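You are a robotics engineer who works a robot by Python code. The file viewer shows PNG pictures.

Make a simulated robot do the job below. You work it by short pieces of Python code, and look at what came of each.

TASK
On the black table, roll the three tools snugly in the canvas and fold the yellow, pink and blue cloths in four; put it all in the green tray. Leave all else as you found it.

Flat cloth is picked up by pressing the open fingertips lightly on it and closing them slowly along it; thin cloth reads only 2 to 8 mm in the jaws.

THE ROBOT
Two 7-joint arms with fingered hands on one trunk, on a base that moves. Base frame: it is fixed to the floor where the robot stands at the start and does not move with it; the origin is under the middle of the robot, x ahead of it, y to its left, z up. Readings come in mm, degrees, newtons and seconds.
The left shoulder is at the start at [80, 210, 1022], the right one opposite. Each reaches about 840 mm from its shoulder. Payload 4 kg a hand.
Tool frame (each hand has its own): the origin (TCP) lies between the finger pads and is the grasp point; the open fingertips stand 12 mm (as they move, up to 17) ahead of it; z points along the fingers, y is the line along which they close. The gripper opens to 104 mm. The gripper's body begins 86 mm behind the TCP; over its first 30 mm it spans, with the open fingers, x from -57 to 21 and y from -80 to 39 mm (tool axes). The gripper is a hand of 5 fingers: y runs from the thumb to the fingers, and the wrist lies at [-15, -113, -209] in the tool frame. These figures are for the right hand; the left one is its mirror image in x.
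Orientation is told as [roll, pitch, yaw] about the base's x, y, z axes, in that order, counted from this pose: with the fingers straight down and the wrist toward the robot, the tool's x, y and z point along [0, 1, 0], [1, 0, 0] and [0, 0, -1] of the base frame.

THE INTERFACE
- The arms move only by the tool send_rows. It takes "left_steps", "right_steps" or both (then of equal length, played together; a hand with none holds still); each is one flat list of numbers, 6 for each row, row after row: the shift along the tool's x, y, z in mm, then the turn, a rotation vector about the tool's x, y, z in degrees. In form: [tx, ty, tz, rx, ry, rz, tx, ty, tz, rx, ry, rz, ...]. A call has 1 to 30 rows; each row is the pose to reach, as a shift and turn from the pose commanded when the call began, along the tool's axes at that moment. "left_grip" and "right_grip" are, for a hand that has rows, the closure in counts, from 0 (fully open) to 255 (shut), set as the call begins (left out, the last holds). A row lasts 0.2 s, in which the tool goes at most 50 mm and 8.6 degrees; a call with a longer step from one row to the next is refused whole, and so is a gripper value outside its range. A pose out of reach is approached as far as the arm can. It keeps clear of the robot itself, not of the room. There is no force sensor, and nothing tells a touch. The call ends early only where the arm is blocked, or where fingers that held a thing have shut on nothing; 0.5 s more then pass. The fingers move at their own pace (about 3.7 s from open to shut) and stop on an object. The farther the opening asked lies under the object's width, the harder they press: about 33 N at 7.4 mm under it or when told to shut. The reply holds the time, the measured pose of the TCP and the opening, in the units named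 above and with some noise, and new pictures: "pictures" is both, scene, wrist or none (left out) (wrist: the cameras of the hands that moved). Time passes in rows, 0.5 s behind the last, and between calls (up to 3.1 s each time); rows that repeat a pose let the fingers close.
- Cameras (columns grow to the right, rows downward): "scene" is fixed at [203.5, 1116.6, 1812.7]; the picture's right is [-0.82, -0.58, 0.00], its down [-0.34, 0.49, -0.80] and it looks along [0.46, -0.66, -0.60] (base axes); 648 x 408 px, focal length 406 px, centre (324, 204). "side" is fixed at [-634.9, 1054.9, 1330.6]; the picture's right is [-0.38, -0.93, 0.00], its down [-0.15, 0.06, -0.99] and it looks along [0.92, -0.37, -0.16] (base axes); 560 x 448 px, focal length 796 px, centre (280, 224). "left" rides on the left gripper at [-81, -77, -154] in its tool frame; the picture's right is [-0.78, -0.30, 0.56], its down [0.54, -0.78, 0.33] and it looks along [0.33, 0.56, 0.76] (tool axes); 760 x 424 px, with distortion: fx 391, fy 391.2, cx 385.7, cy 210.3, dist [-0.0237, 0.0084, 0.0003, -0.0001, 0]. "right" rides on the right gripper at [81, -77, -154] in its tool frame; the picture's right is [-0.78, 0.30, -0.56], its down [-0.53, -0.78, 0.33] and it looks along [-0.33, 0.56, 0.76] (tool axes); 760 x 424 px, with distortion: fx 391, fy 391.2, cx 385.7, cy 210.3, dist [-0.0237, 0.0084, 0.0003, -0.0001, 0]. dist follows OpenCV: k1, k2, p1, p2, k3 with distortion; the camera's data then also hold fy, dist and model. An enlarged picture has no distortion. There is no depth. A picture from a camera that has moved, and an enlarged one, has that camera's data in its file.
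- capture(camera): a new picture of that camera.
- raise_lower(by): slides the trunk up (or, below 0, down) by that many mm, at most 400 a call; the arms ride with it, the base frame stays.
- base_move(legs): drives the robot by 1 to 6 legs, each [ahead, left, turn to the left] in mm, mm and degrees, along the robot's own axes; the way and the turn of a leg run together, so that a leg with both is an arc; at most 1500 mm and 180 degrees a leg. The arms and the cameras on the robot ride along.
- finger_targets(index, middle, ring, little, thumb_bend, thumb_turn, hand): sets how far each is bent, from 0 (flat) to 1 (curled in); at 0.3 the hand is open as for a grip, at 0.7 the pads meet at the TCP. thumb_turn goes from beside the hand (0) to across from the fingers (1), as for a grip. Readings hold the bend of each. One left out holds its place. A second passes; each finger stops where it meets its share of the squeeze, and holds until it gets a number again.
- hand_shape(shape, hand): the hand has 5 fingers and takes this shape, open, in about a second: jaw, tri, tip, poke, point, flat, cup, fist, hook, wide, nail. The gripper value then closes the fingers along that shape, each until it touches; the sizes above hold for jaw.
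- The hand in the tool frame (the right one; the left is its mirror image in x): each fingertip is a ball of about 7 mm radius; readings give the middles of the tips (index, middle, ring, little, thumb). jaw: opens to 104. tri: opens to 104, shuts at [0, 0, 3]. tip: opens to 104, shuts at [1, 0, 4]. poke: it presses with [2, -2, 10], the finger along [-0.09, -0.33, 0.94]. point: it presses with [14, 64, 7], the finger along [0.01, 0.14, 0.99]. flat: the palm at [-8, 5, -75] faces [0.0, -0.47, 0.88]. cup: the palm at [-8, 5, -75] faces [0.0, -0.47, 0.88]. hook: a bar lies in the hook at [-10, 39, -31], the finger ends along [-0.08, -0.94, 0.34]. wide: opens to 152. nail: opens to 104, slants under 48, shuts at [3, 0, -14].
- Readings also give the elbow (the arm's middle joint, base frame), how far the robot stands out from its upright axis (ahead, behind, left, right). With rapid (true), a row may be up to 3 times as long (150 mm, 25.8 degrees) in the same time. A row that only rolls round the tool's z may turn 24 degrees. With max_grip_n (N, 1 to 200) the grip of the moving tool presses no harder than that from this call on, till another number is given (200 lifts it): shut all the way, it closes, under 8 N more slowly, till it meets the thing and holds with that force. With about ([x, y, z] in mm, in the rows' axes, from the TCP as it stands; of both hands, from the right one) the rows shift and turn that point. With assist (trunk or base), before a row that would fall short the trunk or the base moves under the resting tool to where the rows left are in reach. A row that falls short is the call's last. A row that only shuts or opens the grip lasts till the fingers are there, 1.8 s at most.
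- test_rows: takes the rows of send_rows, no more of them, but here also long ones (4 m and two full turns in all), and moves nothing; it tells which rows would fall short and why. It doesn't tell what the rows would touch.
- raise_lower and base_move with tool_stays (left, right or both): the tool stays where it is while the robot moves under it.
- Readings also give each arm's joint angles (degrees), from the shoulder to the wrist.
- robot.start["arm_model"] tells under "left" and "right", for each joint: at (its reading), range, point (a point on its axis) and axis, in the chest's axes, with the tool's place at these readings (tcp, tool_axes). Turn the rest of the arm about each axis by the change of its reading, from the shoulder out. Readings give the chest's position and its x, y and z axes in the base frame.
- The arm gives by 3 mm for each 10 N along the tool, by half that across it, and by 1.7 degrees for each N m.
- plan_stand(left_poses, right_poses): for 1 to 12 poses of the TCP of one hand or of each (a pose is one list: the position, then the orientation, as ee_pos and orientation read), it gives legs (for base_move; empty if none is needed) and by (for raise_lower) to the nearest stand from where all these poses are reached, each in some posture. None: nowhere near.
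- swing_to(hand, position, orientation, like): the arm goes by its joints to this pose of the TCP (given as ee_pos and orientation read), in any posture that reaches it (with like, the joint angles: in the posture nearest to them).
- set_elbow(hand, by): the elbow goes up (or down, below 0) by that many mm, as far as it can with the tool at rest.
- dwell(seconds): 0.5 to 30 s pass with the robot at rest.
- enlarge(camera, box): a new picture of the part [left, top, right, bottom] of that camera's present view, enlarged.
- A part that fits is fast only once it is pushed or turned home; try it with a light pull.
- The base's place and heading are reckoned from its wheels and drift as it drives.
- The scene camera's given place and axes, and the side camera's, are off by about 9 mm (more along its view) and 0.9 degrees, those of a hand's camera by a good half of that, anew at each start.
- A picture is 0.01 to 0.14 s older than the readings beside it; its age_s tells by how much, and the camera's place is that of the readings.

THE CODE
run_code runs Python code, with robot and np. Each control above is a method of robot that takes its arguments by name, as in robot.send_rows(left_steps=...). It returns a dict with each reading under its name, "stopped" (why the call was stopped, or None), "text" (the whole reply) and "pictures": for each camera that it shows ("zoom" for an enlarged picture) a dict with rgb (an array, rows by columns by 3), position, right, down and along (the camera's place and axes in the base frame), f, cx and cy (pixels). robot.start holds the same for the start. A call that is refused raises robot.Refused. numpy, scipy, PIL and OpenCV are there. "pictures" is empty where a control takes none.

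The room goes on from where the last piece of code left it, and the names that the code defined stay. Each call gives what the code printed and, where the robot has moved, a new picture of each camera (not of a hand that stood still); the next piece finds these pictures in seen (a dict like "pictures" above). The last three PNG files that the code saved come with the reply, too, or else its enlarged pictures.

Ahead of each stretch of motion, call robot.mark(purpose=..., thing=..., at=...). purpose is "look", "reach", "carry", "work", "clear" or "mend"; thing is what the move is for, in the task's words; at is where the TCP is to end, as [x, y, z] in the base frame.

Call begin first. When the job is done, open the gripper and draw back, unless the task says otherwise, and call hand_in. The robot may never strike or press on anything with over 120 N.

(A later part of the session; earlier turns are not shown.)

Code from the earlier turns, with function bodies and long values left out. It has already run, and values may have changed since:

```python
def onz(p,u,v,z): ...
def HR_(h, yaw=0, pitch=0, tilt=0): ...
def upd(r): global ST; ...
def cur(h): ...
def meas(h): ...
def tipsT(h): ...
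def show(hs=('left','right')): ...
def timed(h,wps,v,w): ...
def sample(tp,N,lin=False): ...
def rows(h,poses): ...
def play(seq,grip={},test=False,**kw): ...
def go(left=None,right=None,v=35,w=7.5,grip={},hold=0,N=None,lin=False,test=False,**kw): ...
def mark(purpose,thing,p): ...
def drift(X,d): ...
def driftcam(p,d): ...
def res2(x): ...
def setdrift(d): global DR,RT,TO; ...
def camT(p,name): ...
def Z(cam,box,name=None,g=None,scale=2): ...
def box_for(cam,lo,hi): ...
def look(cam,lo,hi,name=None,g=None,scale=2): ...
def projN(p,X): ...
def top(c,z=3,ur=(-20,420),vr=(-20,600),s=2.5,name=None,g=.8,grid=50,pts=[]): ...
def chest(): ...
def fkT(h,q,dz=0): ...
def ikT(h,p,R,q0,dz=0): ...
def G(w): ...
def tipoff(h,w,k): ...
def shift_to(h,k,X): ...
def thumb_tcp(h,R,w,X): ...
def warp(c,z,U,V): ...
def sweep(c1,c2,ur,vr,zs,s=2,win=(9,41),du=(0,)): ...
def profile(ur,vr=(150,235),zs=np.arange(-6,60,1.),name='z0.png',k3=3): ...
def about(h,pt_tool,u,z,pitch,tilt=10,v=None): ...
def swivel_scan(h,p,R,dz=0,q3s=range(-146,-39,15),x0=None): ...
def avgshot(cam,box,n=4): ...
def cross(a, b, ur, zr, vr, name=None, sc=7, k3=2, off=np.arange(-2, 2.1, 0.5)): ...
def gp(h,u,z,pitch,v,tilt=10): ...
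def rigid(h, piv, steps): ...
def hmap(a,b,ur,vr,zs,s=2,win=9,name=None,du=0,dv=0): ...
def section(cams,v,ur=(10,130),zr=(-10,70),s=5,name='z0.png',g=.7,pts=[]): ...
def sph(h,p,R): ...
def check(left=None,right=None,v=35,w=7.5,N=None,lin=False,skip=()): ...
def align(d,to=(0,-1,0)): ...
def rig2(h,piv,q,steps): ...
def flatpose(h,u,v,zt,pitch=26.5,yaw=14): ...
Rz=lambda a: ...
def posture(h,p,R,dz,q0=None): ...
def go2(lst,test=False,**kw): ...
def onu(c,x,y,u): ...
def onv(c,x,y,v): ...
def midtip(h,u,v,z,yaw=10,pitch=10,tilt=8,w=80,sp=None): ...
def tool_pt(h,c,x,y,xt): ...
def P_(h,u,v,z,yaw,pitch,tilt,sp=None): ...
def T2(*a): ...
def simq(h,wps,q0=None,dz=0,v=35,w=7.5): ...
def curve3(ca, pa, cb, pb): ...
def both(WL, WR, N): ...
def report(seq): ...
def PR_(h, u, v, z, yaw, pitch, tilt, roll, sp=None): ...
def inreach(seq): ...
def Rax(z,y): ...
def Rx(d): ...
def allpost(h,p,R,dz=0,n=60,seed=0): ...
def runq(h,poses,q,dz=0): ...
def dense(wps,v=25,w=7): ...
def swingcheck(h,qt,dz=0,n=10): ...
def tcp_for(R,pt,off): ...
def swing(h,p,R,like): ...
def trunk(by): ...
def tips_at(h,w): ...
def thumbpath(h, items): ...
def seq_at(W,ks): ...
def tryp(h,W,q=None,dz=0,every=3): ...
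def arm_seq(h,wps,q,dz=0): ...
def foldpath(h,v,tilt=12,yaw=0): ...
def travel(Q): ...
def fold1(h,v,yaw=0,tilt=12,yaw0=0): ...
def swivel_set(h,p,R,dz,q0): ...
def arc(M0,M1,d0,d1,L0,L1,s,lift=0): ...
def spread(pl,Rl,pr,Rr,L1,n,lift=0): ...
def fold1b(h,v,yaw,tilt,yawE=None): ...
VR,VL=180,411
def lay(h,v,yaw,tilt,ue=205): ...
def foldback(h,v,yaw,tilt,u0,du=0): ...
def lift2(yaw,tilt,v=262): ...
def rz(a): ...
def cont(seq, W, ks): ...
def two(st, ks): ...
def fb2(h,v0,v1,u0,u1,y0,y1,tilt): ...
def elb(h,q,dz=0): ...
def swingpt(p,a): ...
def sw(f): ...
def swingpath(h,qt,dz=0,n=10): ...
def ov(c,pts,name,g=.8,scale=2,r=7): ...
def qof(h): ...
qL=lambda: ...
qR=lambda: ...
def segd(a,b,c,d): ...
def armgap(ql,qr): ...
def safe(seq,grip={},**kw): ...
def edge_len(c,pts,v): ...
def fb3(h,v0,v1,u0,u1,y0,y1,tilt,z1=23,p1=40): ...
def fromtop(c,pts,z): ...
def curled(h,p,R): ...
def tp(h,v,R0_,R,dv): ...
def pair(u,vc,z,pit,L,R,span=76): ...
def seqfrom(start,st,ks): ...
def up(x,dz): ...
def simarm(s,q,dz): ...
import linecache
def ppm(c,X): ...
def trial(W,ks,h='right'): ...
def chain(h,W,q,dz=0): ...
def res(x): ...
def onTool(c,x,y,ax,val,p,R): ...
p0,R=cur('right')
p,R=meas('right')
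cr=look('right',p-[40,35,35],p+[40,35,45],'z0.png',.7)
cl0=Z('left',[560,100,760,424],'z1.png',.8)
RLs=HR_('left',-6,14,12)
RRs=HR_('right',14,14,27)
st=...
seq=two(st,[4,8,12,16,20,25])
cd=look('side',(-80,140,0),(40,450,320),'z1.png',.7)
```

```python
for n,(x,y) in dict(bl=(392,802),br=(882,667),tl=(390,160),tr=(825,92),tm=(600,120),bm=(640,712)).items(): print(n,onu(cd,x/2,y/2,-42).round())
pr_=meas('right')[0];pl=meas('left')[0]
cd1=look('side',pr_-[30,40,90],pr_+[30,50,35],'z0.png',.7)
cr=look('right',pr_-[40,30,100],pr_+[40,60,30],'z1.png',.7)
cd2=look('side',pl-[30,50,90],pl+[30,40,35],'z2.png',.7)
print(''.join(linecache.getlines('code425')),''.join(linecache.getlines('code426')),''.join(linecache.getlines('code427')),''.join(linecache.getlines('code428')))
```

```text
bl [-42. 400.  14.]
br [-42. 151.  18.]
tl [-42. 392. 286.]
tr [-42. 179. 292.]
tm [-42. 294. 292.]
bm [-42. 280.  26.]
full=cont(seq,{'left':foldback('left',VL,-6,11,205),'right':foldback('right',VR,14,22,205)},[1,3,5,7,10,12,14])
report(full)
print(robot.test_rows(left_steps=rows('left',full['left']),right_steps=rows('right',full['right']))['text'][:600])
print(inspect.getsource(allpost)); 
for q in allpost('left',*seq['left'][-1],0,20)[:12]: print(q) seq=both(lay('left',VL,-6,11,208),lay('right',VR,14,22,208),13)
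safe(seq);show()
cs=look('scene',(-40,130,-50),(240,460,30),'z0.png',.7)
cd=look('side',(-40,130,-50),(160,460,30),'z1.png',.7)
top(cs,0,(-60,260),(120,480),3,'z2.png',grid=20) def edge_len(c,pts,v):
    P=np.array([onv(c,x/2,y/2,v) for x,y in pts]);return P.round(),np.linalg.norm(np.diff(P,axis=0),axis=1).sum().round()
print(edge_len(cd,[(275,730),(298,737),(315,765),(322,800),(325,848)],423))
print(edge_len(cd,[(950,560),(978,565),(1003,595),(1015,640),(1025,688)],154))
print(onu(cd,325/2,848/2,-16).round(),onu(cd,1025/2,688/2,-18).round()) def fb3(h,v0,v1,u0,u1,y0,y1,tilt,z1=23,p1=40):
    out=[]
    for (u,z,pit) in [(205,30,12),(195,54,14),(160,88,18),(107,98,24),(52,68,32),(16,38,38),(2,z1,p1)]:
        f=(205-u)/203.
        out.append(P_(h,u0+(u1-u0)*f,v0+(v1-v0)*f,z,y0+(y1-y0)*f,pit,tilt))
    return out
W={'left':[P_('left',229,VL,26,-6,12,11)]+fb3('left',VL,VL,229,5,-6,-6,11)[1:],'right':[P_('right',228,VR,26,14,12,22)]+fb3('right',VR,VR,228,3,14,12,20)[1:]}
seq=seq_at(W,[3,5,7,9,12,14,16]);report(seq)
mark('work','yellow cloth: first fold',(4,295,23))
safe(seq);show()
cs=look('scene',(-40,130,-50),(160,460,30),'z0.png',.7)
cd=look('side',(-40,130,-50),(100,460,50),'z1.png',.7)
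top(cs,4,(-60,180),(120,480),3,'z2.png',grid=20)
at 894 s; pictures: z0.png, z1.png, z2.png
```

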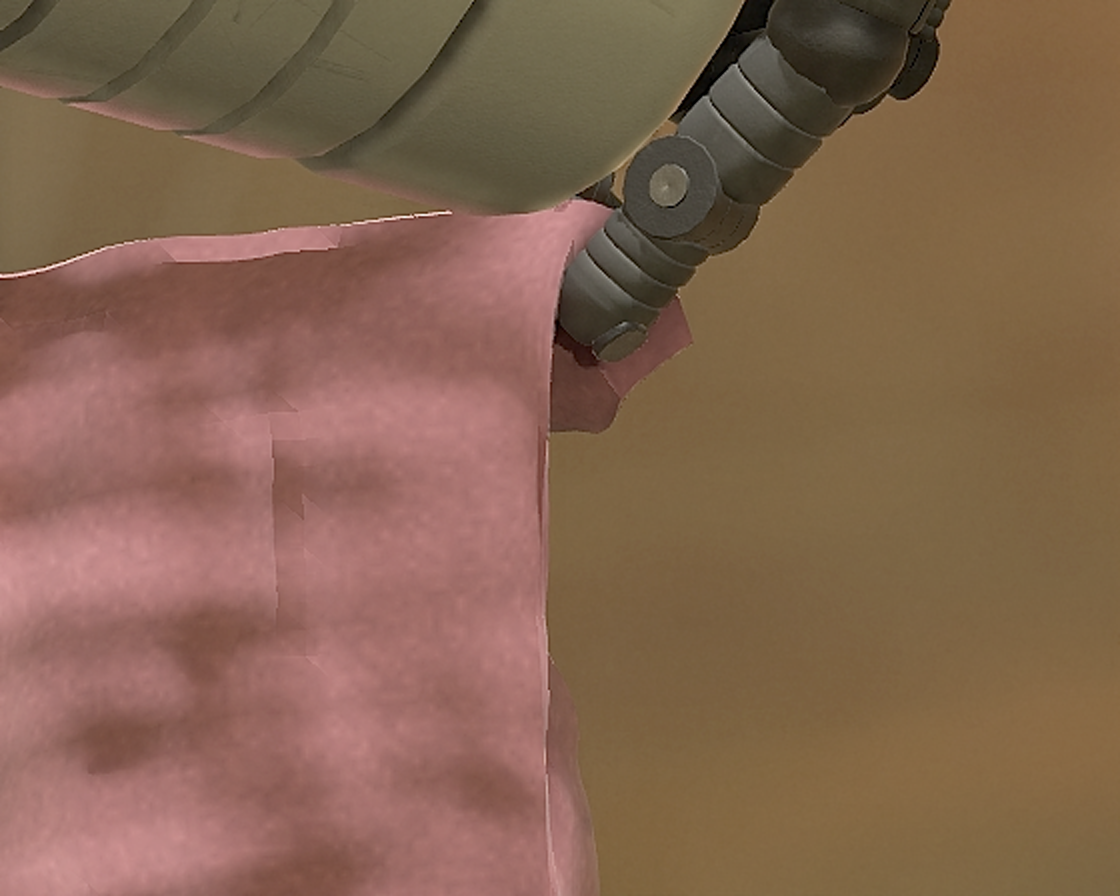

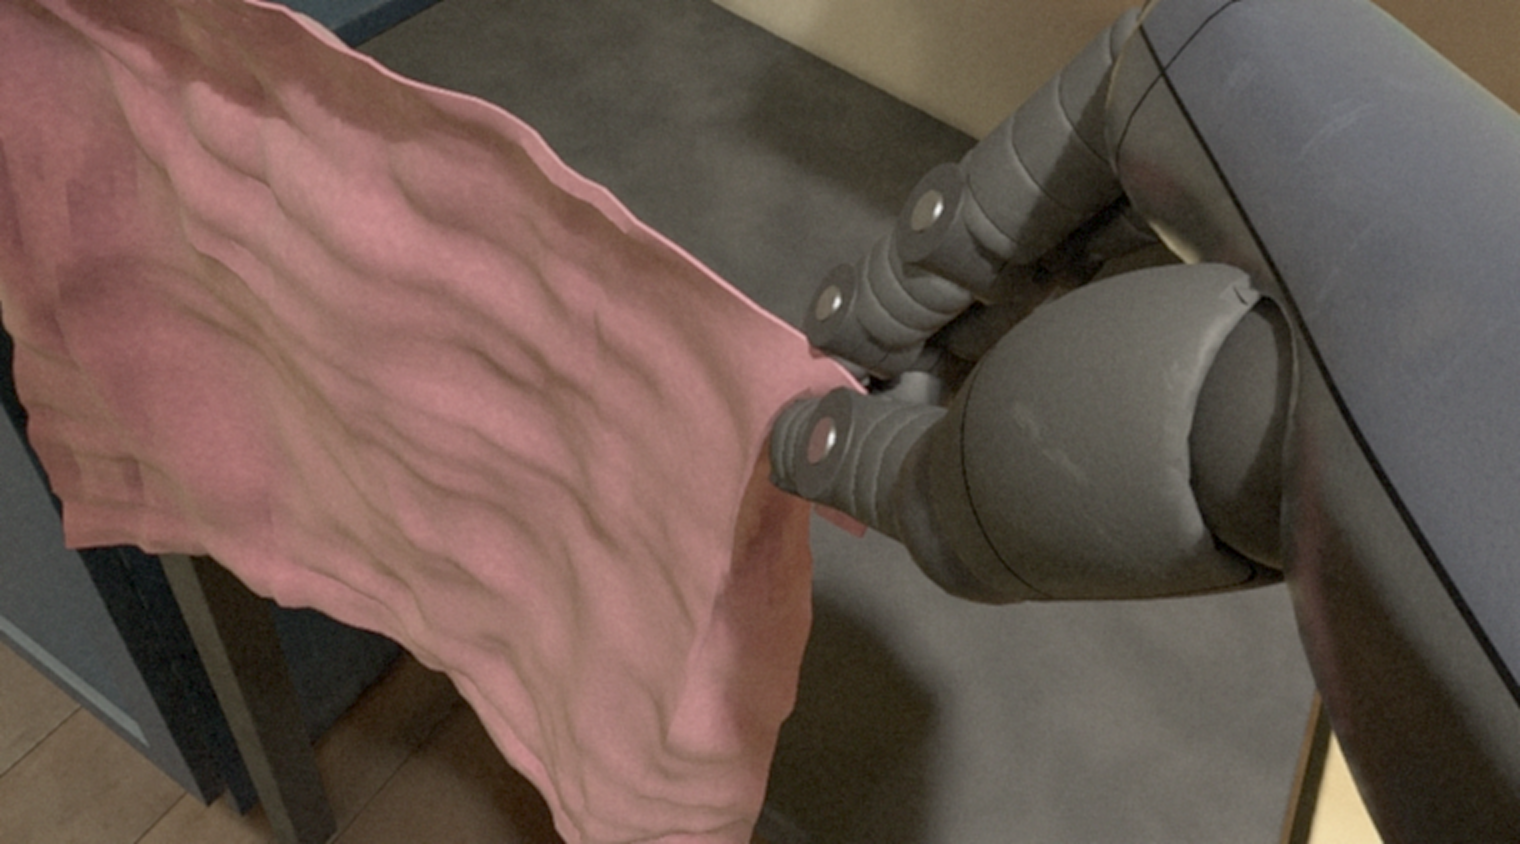

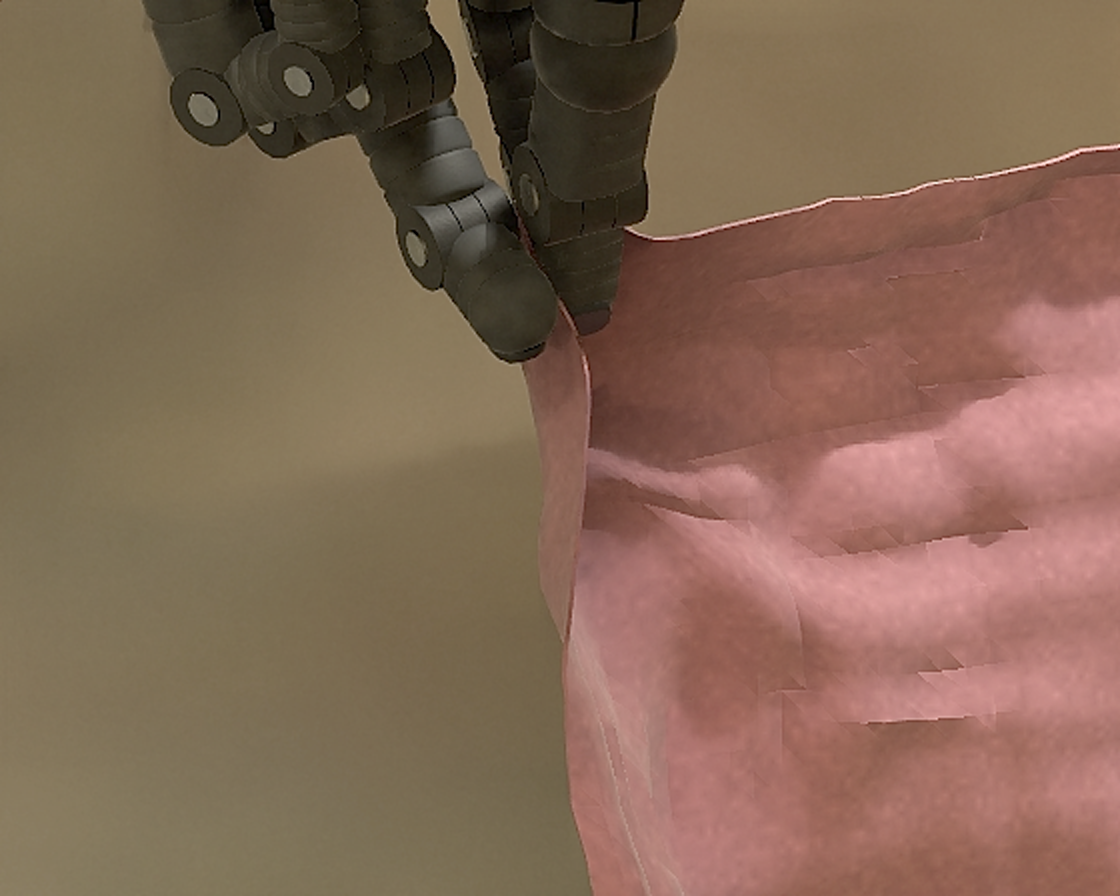

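```python
mark('work','pink cloth: lay it on the black table',(208,295,26))
trunk(-80)
def lay2(h,v,yt,ue):
    return [P_(h,u,v,z,y,p,t) for (u,z,p),(y,t) in zip([(-15,160,14),(70,100,14),(145,50,13),(ue,26,12)],yt)]
for ye,te in[(12,20),(8,10),(4,4),(0,0),(2,-4)]:
    seq=both(lay('left',VL,-6,8,222),lay2('right',VR,[(13,22),(10,12),(6,4),(ye,te)],222),13)
    full=cont(seq,{'left':fb3('left',VL,VL,222,12,-6,-6,8)[1:],'right':fb3('right',VR,VR,222,8,ye,ye,te)[1:]},[2,4,6,9,11,13])
    print(ye,te,inreach(full));report(full);simarm(full,{'left':qL(),'right':qR()},0)
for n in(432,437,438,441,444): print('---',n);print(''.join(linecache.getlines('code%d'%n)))
```

```text
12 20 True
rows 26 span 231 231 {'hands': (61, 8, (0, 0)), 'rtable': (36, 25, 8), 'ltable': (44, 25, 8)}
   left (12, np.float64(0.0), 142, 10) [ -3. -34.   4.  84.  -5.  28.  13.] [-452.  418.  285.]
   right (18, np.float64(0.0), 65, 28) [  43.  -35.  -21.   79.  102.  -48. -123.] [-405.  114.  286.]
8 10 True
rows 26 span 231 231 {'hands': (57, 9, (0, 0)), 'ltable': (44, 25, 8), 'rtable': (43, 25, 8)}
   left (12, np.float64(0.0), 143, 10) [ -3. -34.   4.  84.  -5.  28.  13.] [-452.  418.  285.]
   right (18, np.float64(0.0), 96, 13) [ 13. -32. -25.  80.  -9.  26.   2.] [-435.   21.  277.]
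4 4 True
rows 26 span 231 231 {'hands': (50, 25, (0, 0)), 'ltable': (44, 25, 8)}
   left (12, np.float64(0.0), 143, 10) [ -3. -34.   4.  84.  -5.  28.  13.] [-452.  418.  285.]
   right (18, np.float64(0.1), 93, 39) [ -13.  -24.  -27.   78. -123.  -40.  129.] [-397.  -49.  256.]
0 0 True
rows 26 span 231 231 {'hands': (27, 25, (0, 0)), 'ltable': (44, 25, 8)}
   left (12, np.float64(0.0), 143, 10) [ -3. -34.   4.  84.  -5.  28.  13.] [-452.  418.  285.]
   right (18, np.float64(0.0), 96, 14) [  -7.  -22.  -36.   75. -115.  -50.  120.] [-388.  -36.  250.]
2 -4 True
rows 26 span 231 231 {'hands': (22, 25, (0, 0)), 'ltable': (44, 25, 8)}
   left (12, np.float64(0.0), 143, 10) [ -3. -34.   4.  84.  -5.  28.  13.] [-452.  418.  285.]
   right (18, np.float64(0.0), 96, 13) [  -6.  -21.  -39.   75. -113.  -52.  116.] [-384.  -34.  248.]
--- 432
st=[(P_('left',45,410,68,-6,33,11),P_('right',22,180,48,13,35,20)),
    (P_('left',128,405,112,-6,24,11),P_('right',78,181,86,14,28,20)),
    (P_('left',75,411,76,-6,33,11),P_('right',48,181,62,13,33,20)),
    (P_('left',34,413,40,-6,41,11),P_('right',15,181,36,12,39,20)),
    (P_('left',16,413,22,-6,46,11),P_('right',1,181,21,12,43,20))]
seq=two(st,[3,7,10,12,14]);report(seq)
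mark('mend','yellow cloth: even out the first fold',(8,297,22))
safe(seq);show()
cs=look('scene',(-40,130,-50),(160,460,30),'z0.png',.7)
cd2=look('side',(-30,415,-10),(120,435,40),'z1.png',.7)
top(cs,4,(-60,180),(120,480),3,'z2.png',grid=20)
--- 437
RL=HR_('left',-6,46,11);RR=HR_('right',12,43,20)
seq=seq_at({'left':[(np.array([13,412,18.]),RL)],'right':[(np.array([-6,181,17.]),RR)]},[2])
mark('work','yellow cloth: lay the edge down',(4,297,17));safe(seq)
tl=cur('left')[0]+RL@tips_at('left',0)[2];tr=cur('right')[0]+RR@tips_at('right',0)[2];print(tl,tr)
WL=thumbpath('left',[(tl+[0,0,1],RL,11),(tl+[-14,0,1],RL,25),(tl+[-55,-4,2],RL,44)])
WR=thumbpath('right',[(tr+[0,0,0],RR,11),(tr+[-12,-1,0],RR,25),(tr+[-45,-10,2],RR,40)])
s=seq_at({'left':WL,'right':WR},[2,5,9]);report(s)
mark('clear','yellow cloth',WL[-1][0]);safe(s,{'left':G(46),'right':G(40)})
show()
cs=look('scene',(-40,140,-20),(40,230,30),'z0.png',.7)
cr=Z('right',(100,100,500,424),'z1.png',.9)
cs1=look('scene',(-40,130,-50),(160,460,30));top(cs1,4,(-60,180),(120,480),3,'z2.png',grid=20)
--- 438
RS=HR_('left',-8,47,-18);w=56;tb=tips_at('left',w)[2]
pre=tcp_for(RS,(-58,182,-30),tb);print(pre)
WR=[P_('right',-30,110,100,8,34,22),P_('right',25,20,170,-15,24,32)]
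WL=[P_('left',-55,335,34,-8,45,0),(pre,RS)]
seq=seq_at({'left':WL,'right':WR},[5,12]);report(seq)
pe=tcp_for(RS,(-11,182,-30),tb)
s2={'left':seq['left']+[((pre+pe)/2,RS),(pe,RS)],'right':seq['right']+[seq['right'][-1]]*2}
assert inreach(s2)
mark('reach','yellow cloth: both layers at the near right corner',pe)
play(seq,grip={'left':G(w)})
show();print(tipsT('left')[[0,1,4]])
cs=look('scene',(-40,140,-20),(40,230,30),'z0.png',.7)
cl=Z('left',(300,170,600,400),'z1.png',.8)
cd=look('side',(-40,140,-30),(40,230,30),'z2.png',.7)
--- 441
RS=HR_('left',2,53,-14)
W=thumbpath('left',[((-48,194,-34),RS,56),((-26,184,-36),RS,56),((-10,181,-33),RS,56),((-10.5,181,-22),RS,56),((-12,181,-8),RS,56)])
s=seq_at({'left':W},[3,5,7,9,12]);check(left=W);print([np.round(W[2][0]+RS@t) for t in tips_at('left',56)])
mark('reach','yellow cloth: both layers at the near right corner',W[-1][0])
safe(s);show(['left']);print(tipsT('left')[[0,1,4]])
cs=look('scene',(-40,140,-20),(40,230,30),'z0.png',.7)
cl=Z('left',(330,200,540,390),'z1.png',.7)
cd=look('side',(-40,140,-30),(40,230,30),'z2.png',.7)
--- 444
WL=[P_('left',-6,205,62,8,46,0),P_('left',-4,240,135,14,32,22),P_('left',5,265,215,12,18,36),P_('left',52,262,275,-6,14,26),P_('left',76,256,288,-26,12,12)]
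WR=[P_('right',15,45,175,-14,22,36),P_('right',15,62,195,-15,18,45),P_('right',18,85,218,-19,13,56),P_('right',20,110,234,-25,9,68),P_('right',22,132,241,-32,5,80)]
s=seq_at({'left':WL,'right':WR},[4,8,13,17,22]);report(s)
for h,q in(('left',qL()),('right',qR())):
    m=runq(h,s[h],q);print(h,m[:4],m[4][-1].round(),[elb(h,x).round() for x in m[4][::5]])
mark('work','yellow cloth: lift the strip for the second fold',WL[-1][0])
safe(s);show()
at 895 s; pictures: scene, right, left, side
```

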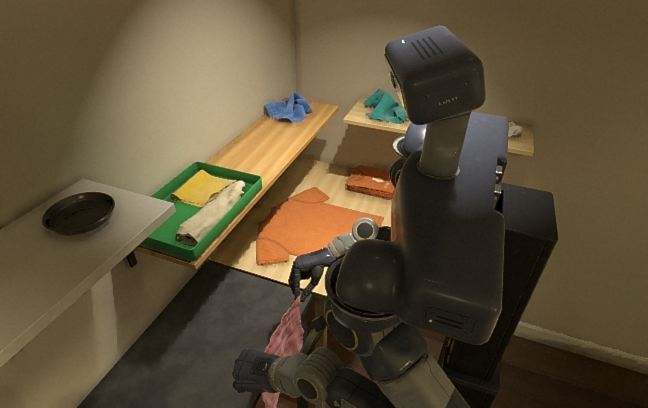

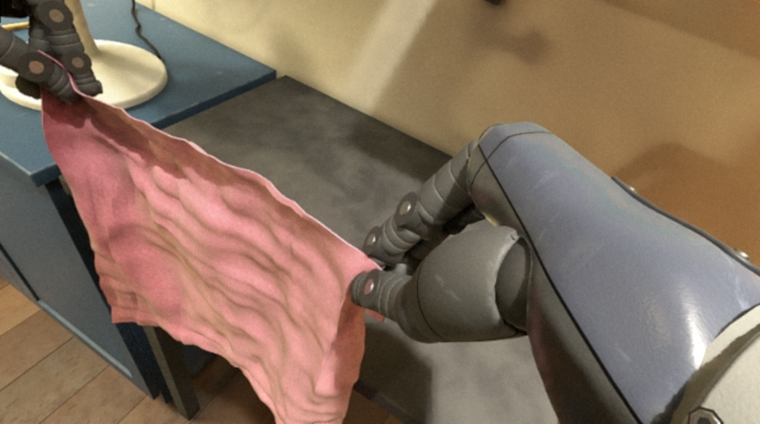

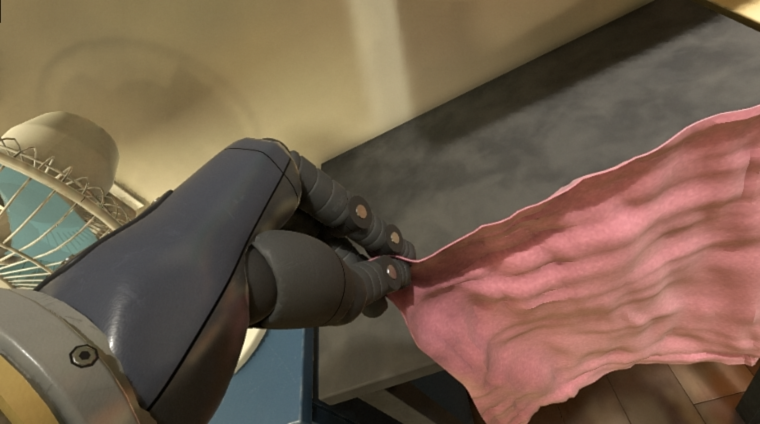

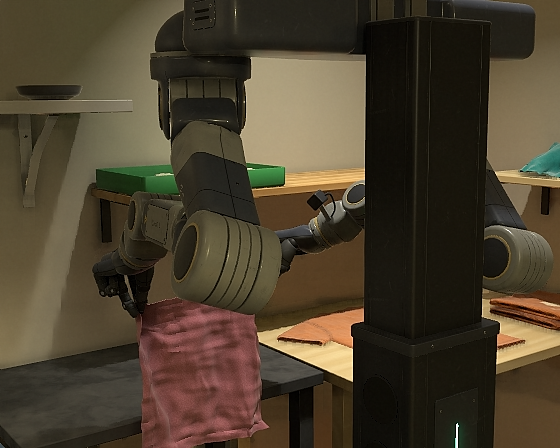

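```python
seq=both(lay('left',VL,-6,8,216),lay2('right',VR,[(13,22),(11,13),(8,8),(7,6)],216),13);report(seq)
safe(seq);show()
cs=look('scene',(-40,130,-50),(240,460,30),'z0.png',.7)
cd=look('side',(-40,130,-50),(160,460,30),'z1.png',.7)
top(cs,0,(-60,260),(120,480),3,'z2.png',grid=20)
```

```text
rows 13 span 231 231 {'hands': (63, 12, (0, 0))}
left t 899.1 pos [217.1 410.6  25.1] err [ 1.1 -0.4 -0.9] rot err [-0.4  0.3 -0.1] open 0.0 elbow [-235.  380.  225.] q [-31.  11.  43.  74.  11. -35. -14.]
right t 899.1 pos [216.9 178.7  25.5] err [ 0.9 -1.3 -0.5] rot err [0.  0.  0.1] open 0.0 elbow [-176.  -51.  238.] q [ 18.  21. -57.  68. -10. -36.  45.]
at 899 s; pictures: scene, right, left, side, z0.png, z1.png, z2.png
```

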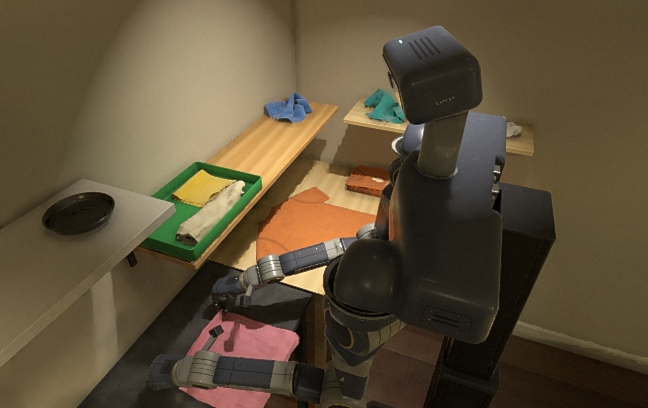

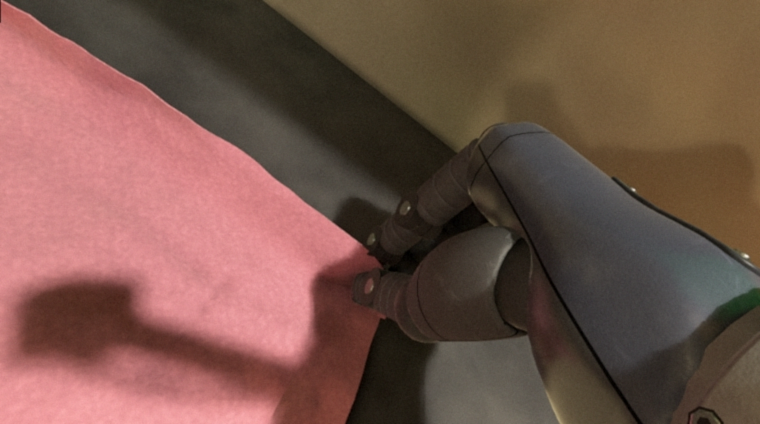

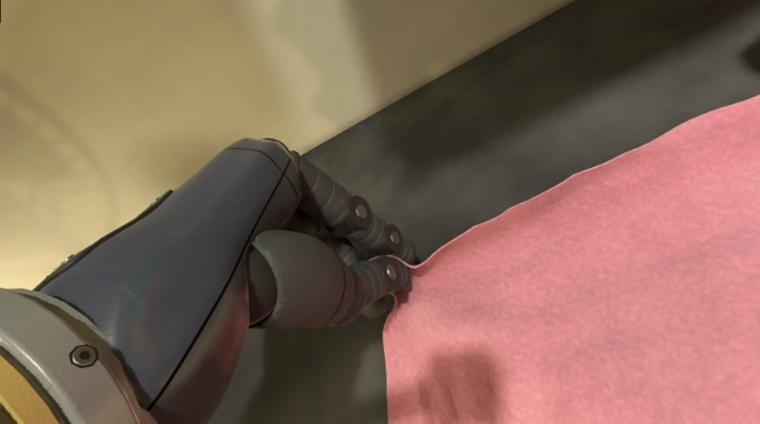

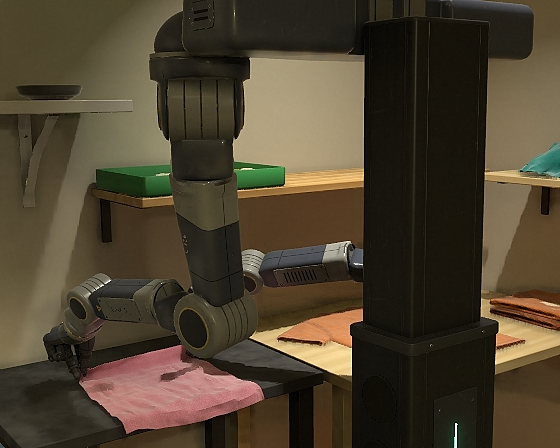

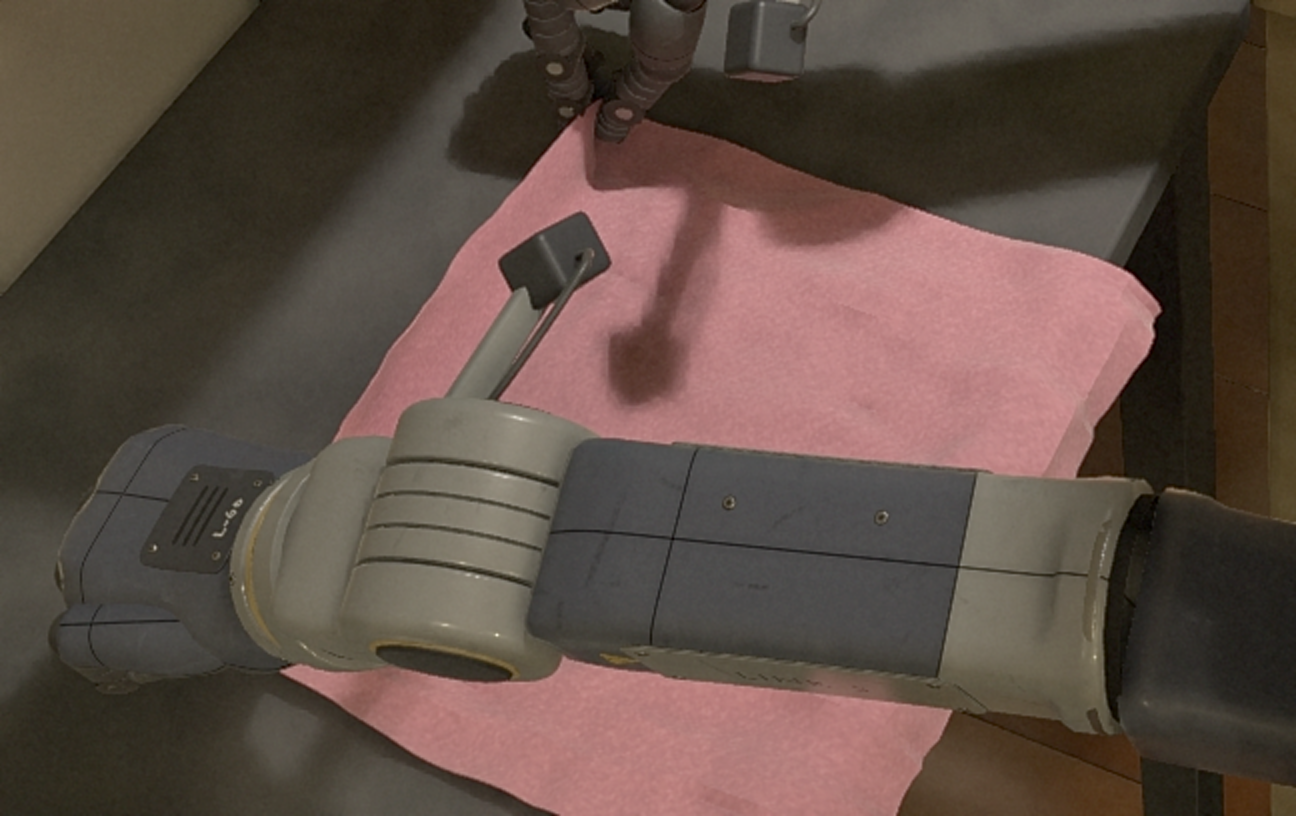

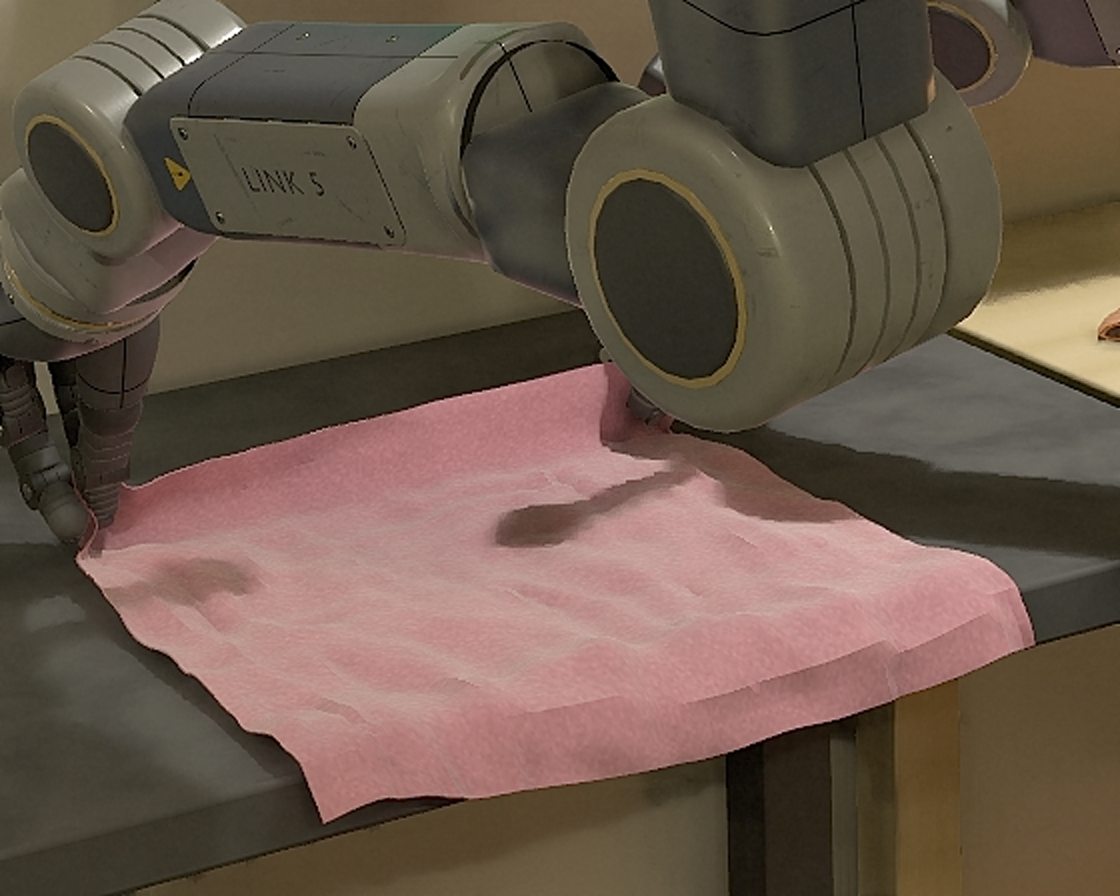

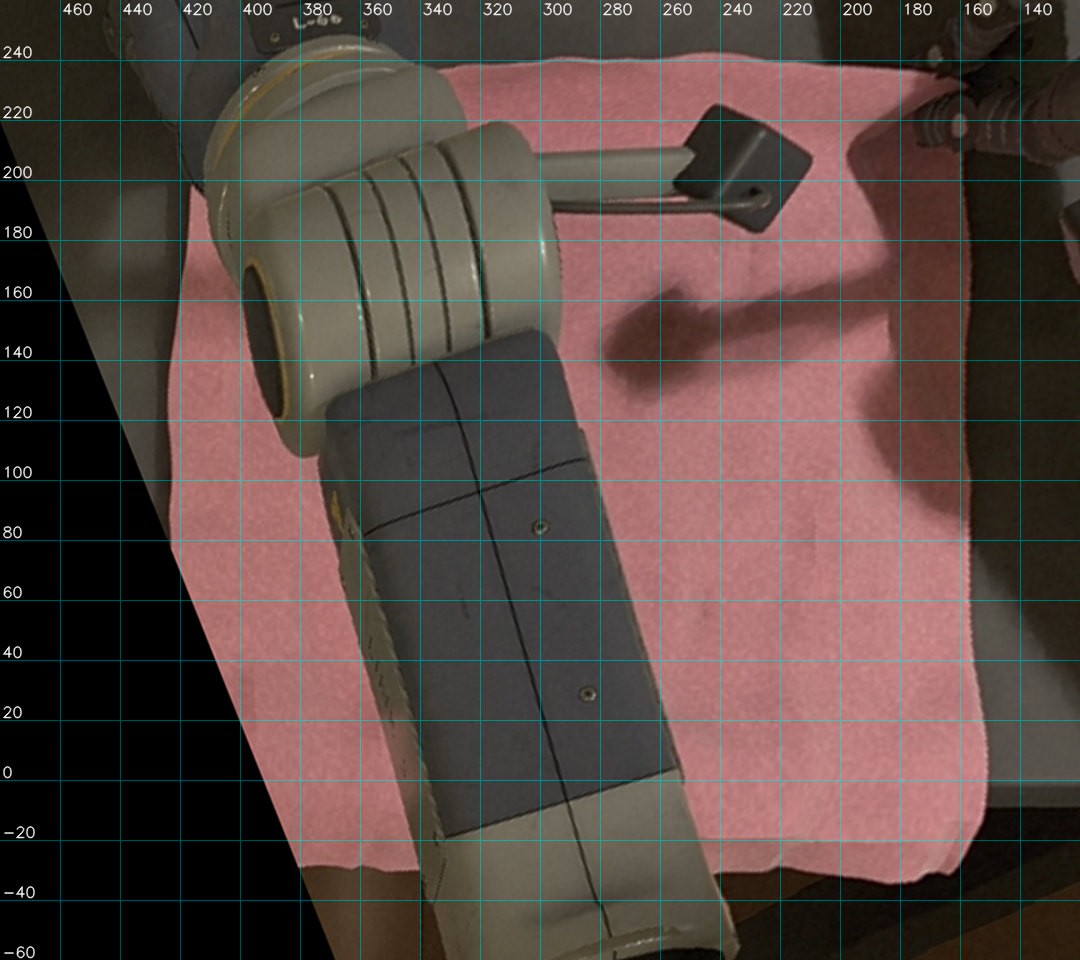

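```python
print(edge_len(cd,[(245,730),(275,740),(298,765),(312,790),(325,823)],421))
print(edge_len(cd,[(925,545),(975,553),(1005,570),(1025,605),(1034,645)],152))
print(T2((cd,1034,645),(cs,1160,312)))
pl=meas('left')[0];pr_=meas('right')[0]
for h,c in(('left',seen),):pass
cl=look('left',pl-[40,60,30],pl+[30,30,30],'z0.png',.7)
cr=look('right',pr_-[40,30,30],pr_+[30,60,30],'z1.png',.7)
cd1=look('side',pl-[30,50,30],pl+[30,30,40],'z2.png',.7)
```

```text
(array([[ 47., 421.,  -3.],
       [ 23., 421.,   2.],
       [  5., 421.,  -1.],
       [ -5., 421.,  -5.],
       [-14., 421., -13.]]), np.float64(65.0))
(array([[ 52., 152.,   1.],
       [ 18., 152.,   8.],
       [ -1., 152.,   7.],
       [-13., 152.,  -2.],
       [-19., 152., -15.]]), np.float64(83.0))
(array([-27.8, 157.9, -10.6]), [0.2, 0.2])
at 899 s; pictures: z0.png, z1.png, z2.png
```

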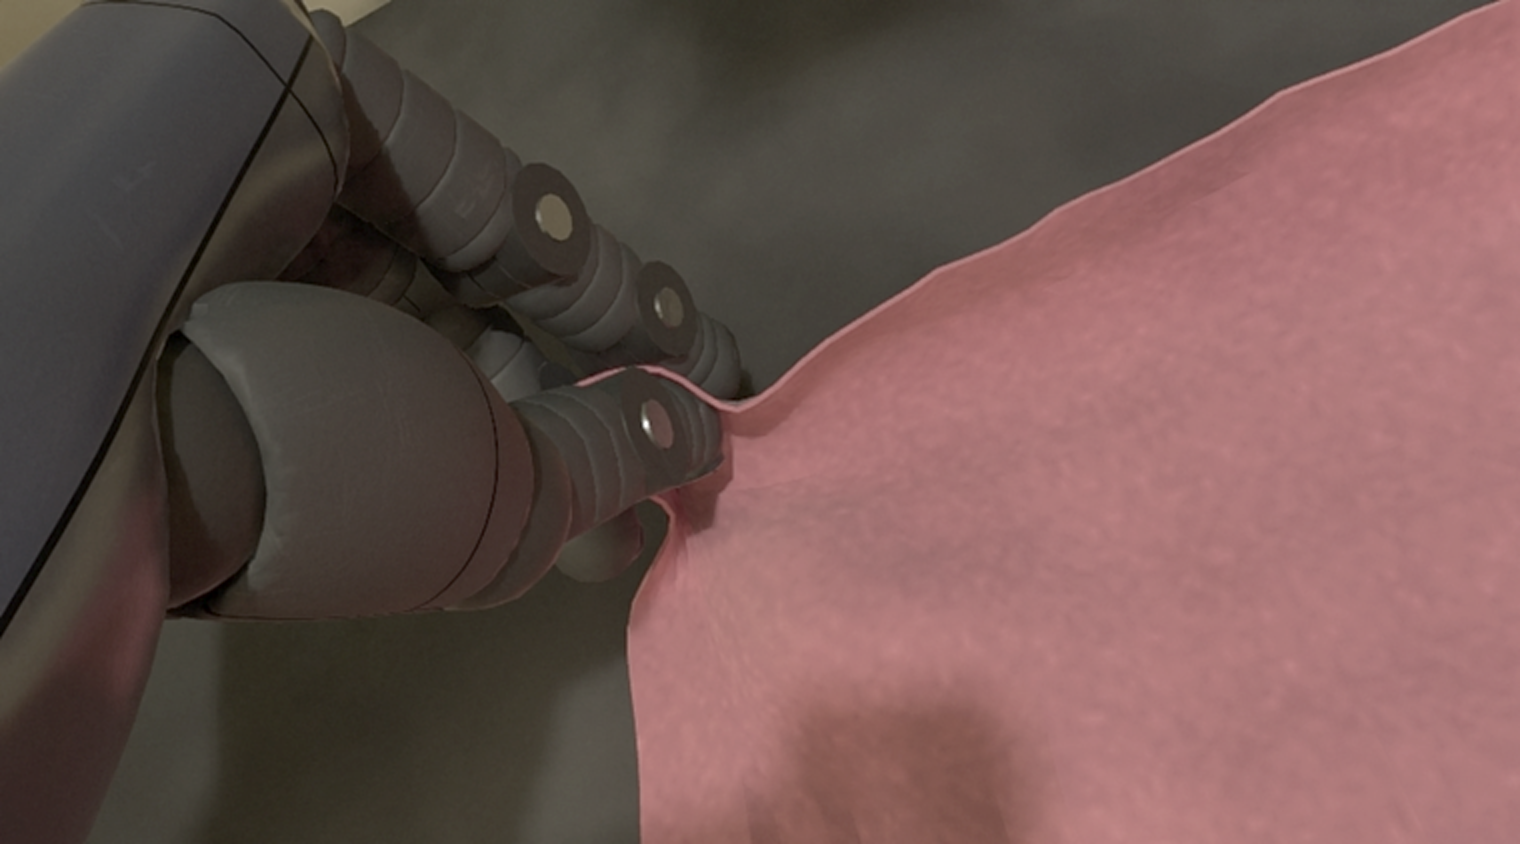

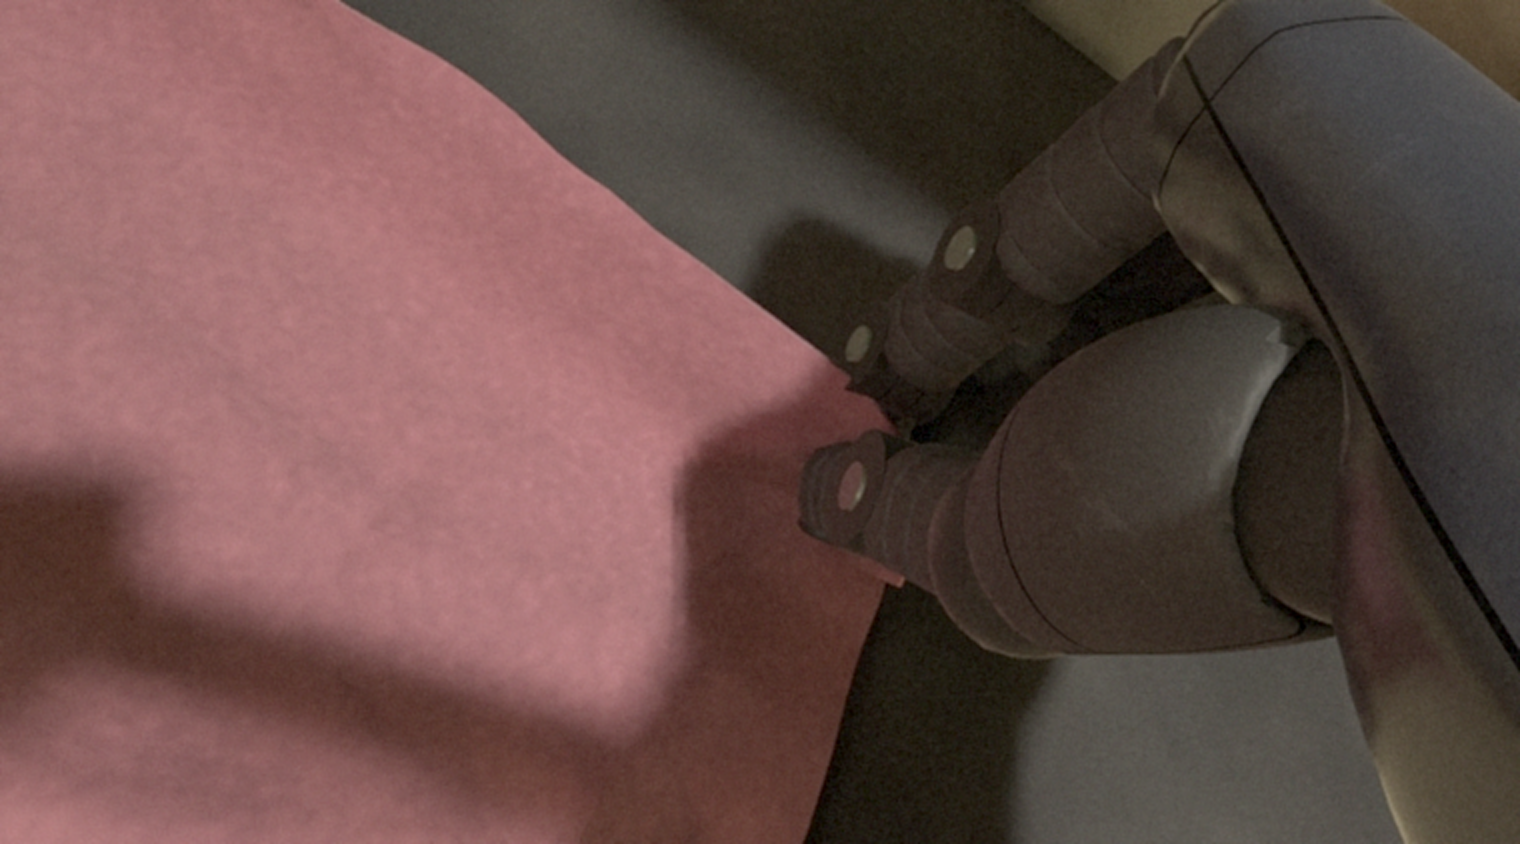

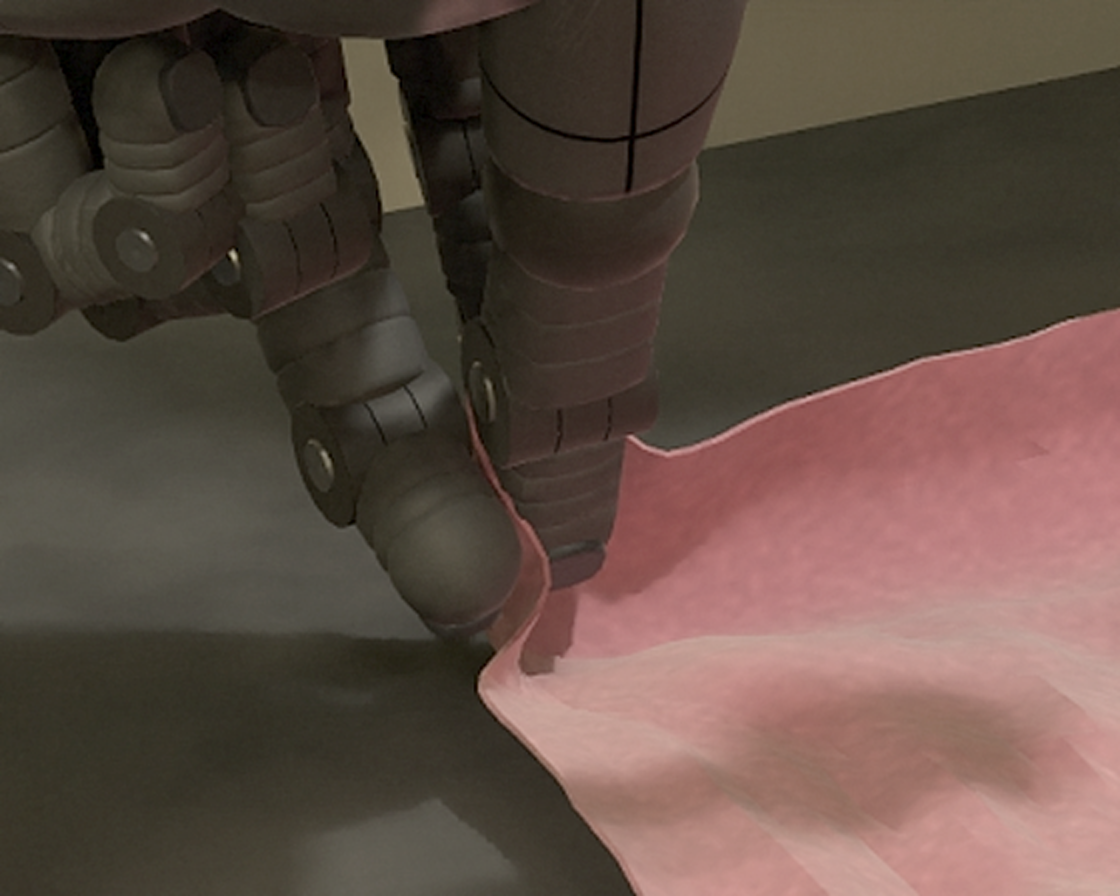

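```python
for ye,te in[(7,8),(8,10),(6,10),(9,6)]:
    W={'left':[P_('left',229,VL,26,-6,12,8)]+fb3('left',VL,412,229,4,-6,-6,8)[1:],'right':[P_('right',232,179,26,7,12,6)]+fb3('right',179,175,232,2,7,ye,te)[1:]}
    seq=seq_at(W,[3,5,7,9,12,14,16]);report(seq)
    m=runq('right',seq['right'],qR(),0);print(ye,te,m[:4],[x[4:].round().tolist() for x in m[4][6:]])
```

```text
rows 16 span 231 237 {'hands': (63, 0, (0, 0)), 'rtable': (45, 15, 8)}
7 8 (29, np.float64(0.0), 74, 11) [[-14.0, -38.0, 34.0], [-17.0, -33.0, 25.0], [-19.0, -26.0, 18.0], [-20.0, -18.0, 16.0], [-22.0, -9.0, 14.0], [-23.0, 0.0, 13.0], [-24.0, 11.0, 11.0], [-24.0, 21.0, 10.0], [-23.0, 26.0, 9.0], [-23.0, 29.0, 8.0]]
rows 16 span 231 237 {'hands': (63, 0, (0, 0)), 'rtable': (43, 15, 8)}
8 10 (32, np.float64(0.0), 114, 11) [[-9.0, -36.0, 31.0], [-11.0, -32.0, 19.0], [-10.0, -25.0, 10.0], [-9.0, -18.0, 6.0], [-9.0, -9.0, 5.0], [-9.0, -0.0, 4.0], [-10.0, 10.0, 4.0], [-10.0, 19.0, 4.0], [-10.0, 24.0, 3.0], [-10.0, 27.0, 3.0]]
rows 16 span 231 237 {'hands': (63, 0, (0, 0)), 'rtable': (43, 15, 8)}
6 10 (30, np.float64(0.0), 91, 11) [[-10.0, -37.0, 32.0], [-13.0, -32.0, 22.0], [-13.0, -25.0, 14.0], [-14.0, -17.0, 11.0], [-15.0, -9.0, 9.0], [-15.0, 0.0, 8.0], [-16.0, 11.0, 7.0], [-16.0, 21.0, 6.0], [-16.0, 25.0, 6.0], [-16.0, 28.0, 5.0]]
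rows 16 span 231 237 {'hands': (63, 0, (0, 0))}
9 6 (28, np.float64(0.0), 68, 11) [[-16.0, -40.0, 36.0], [-20.0, -34.0, 27.0], [-22.0, -27.0, 21.0], [-24.0, -19.0, 18.0], [-27.0, -10.0, 17.0], [-28.0, 0.0, 16.0], [-29.0, 11.0, 13.0], [-28.0, 21.0, 11.0], [-28.0, 26.0, 10.0], [-28.0, 29.0, 10.0]]
at 899 s; pictures: none, as the robot has not moved
```

```python
W={'left':[P_('left',229,VL,26,-6,12,8)]+fb3('left',VL,412,229,4,-6,-6,8)[1:],'right':[P_('right',232,179,26,7,12,6)]+fb3('right',179,175,232,2,7,7,9)[1:]}
seq=seq_at(W,[3,5,7,9,12,14,16])
mark('work','pink cloth: first fold',(3,294,23))
safe(seq);show()
cs=look('scene',(-40,130,-50),(160,460,30),'z0.png',.7)
cd=look('side',(-40,130,-50),(100,460,50),'z1.png',.7)
top(cs,4,(-60,180),(120,480),3,'z2.png',grid=20)
```

```text
left t 902.9 pos [  3.2 409.6  23.1] err [-0.8 -2.4  0.1] rot err [-0.2  0.4 -0.2] open 0.0 elbow [-456.  394.  289.] q [  5. -36.   3.  85. -19.  29.  22.]
right t 902.9 pos [  1.6 174.2  22.9] err [-0.4 -0.8 -0.1] rot err [-0.1 -0.  -0.1] open 0.0 elbow [-442.   30.  283.] q [ 15. -34. -25.  80.  -9.  27.   0.]
at 903 s; pictures: scene, right, left, side, z0.png, z1.png, z2.png
```

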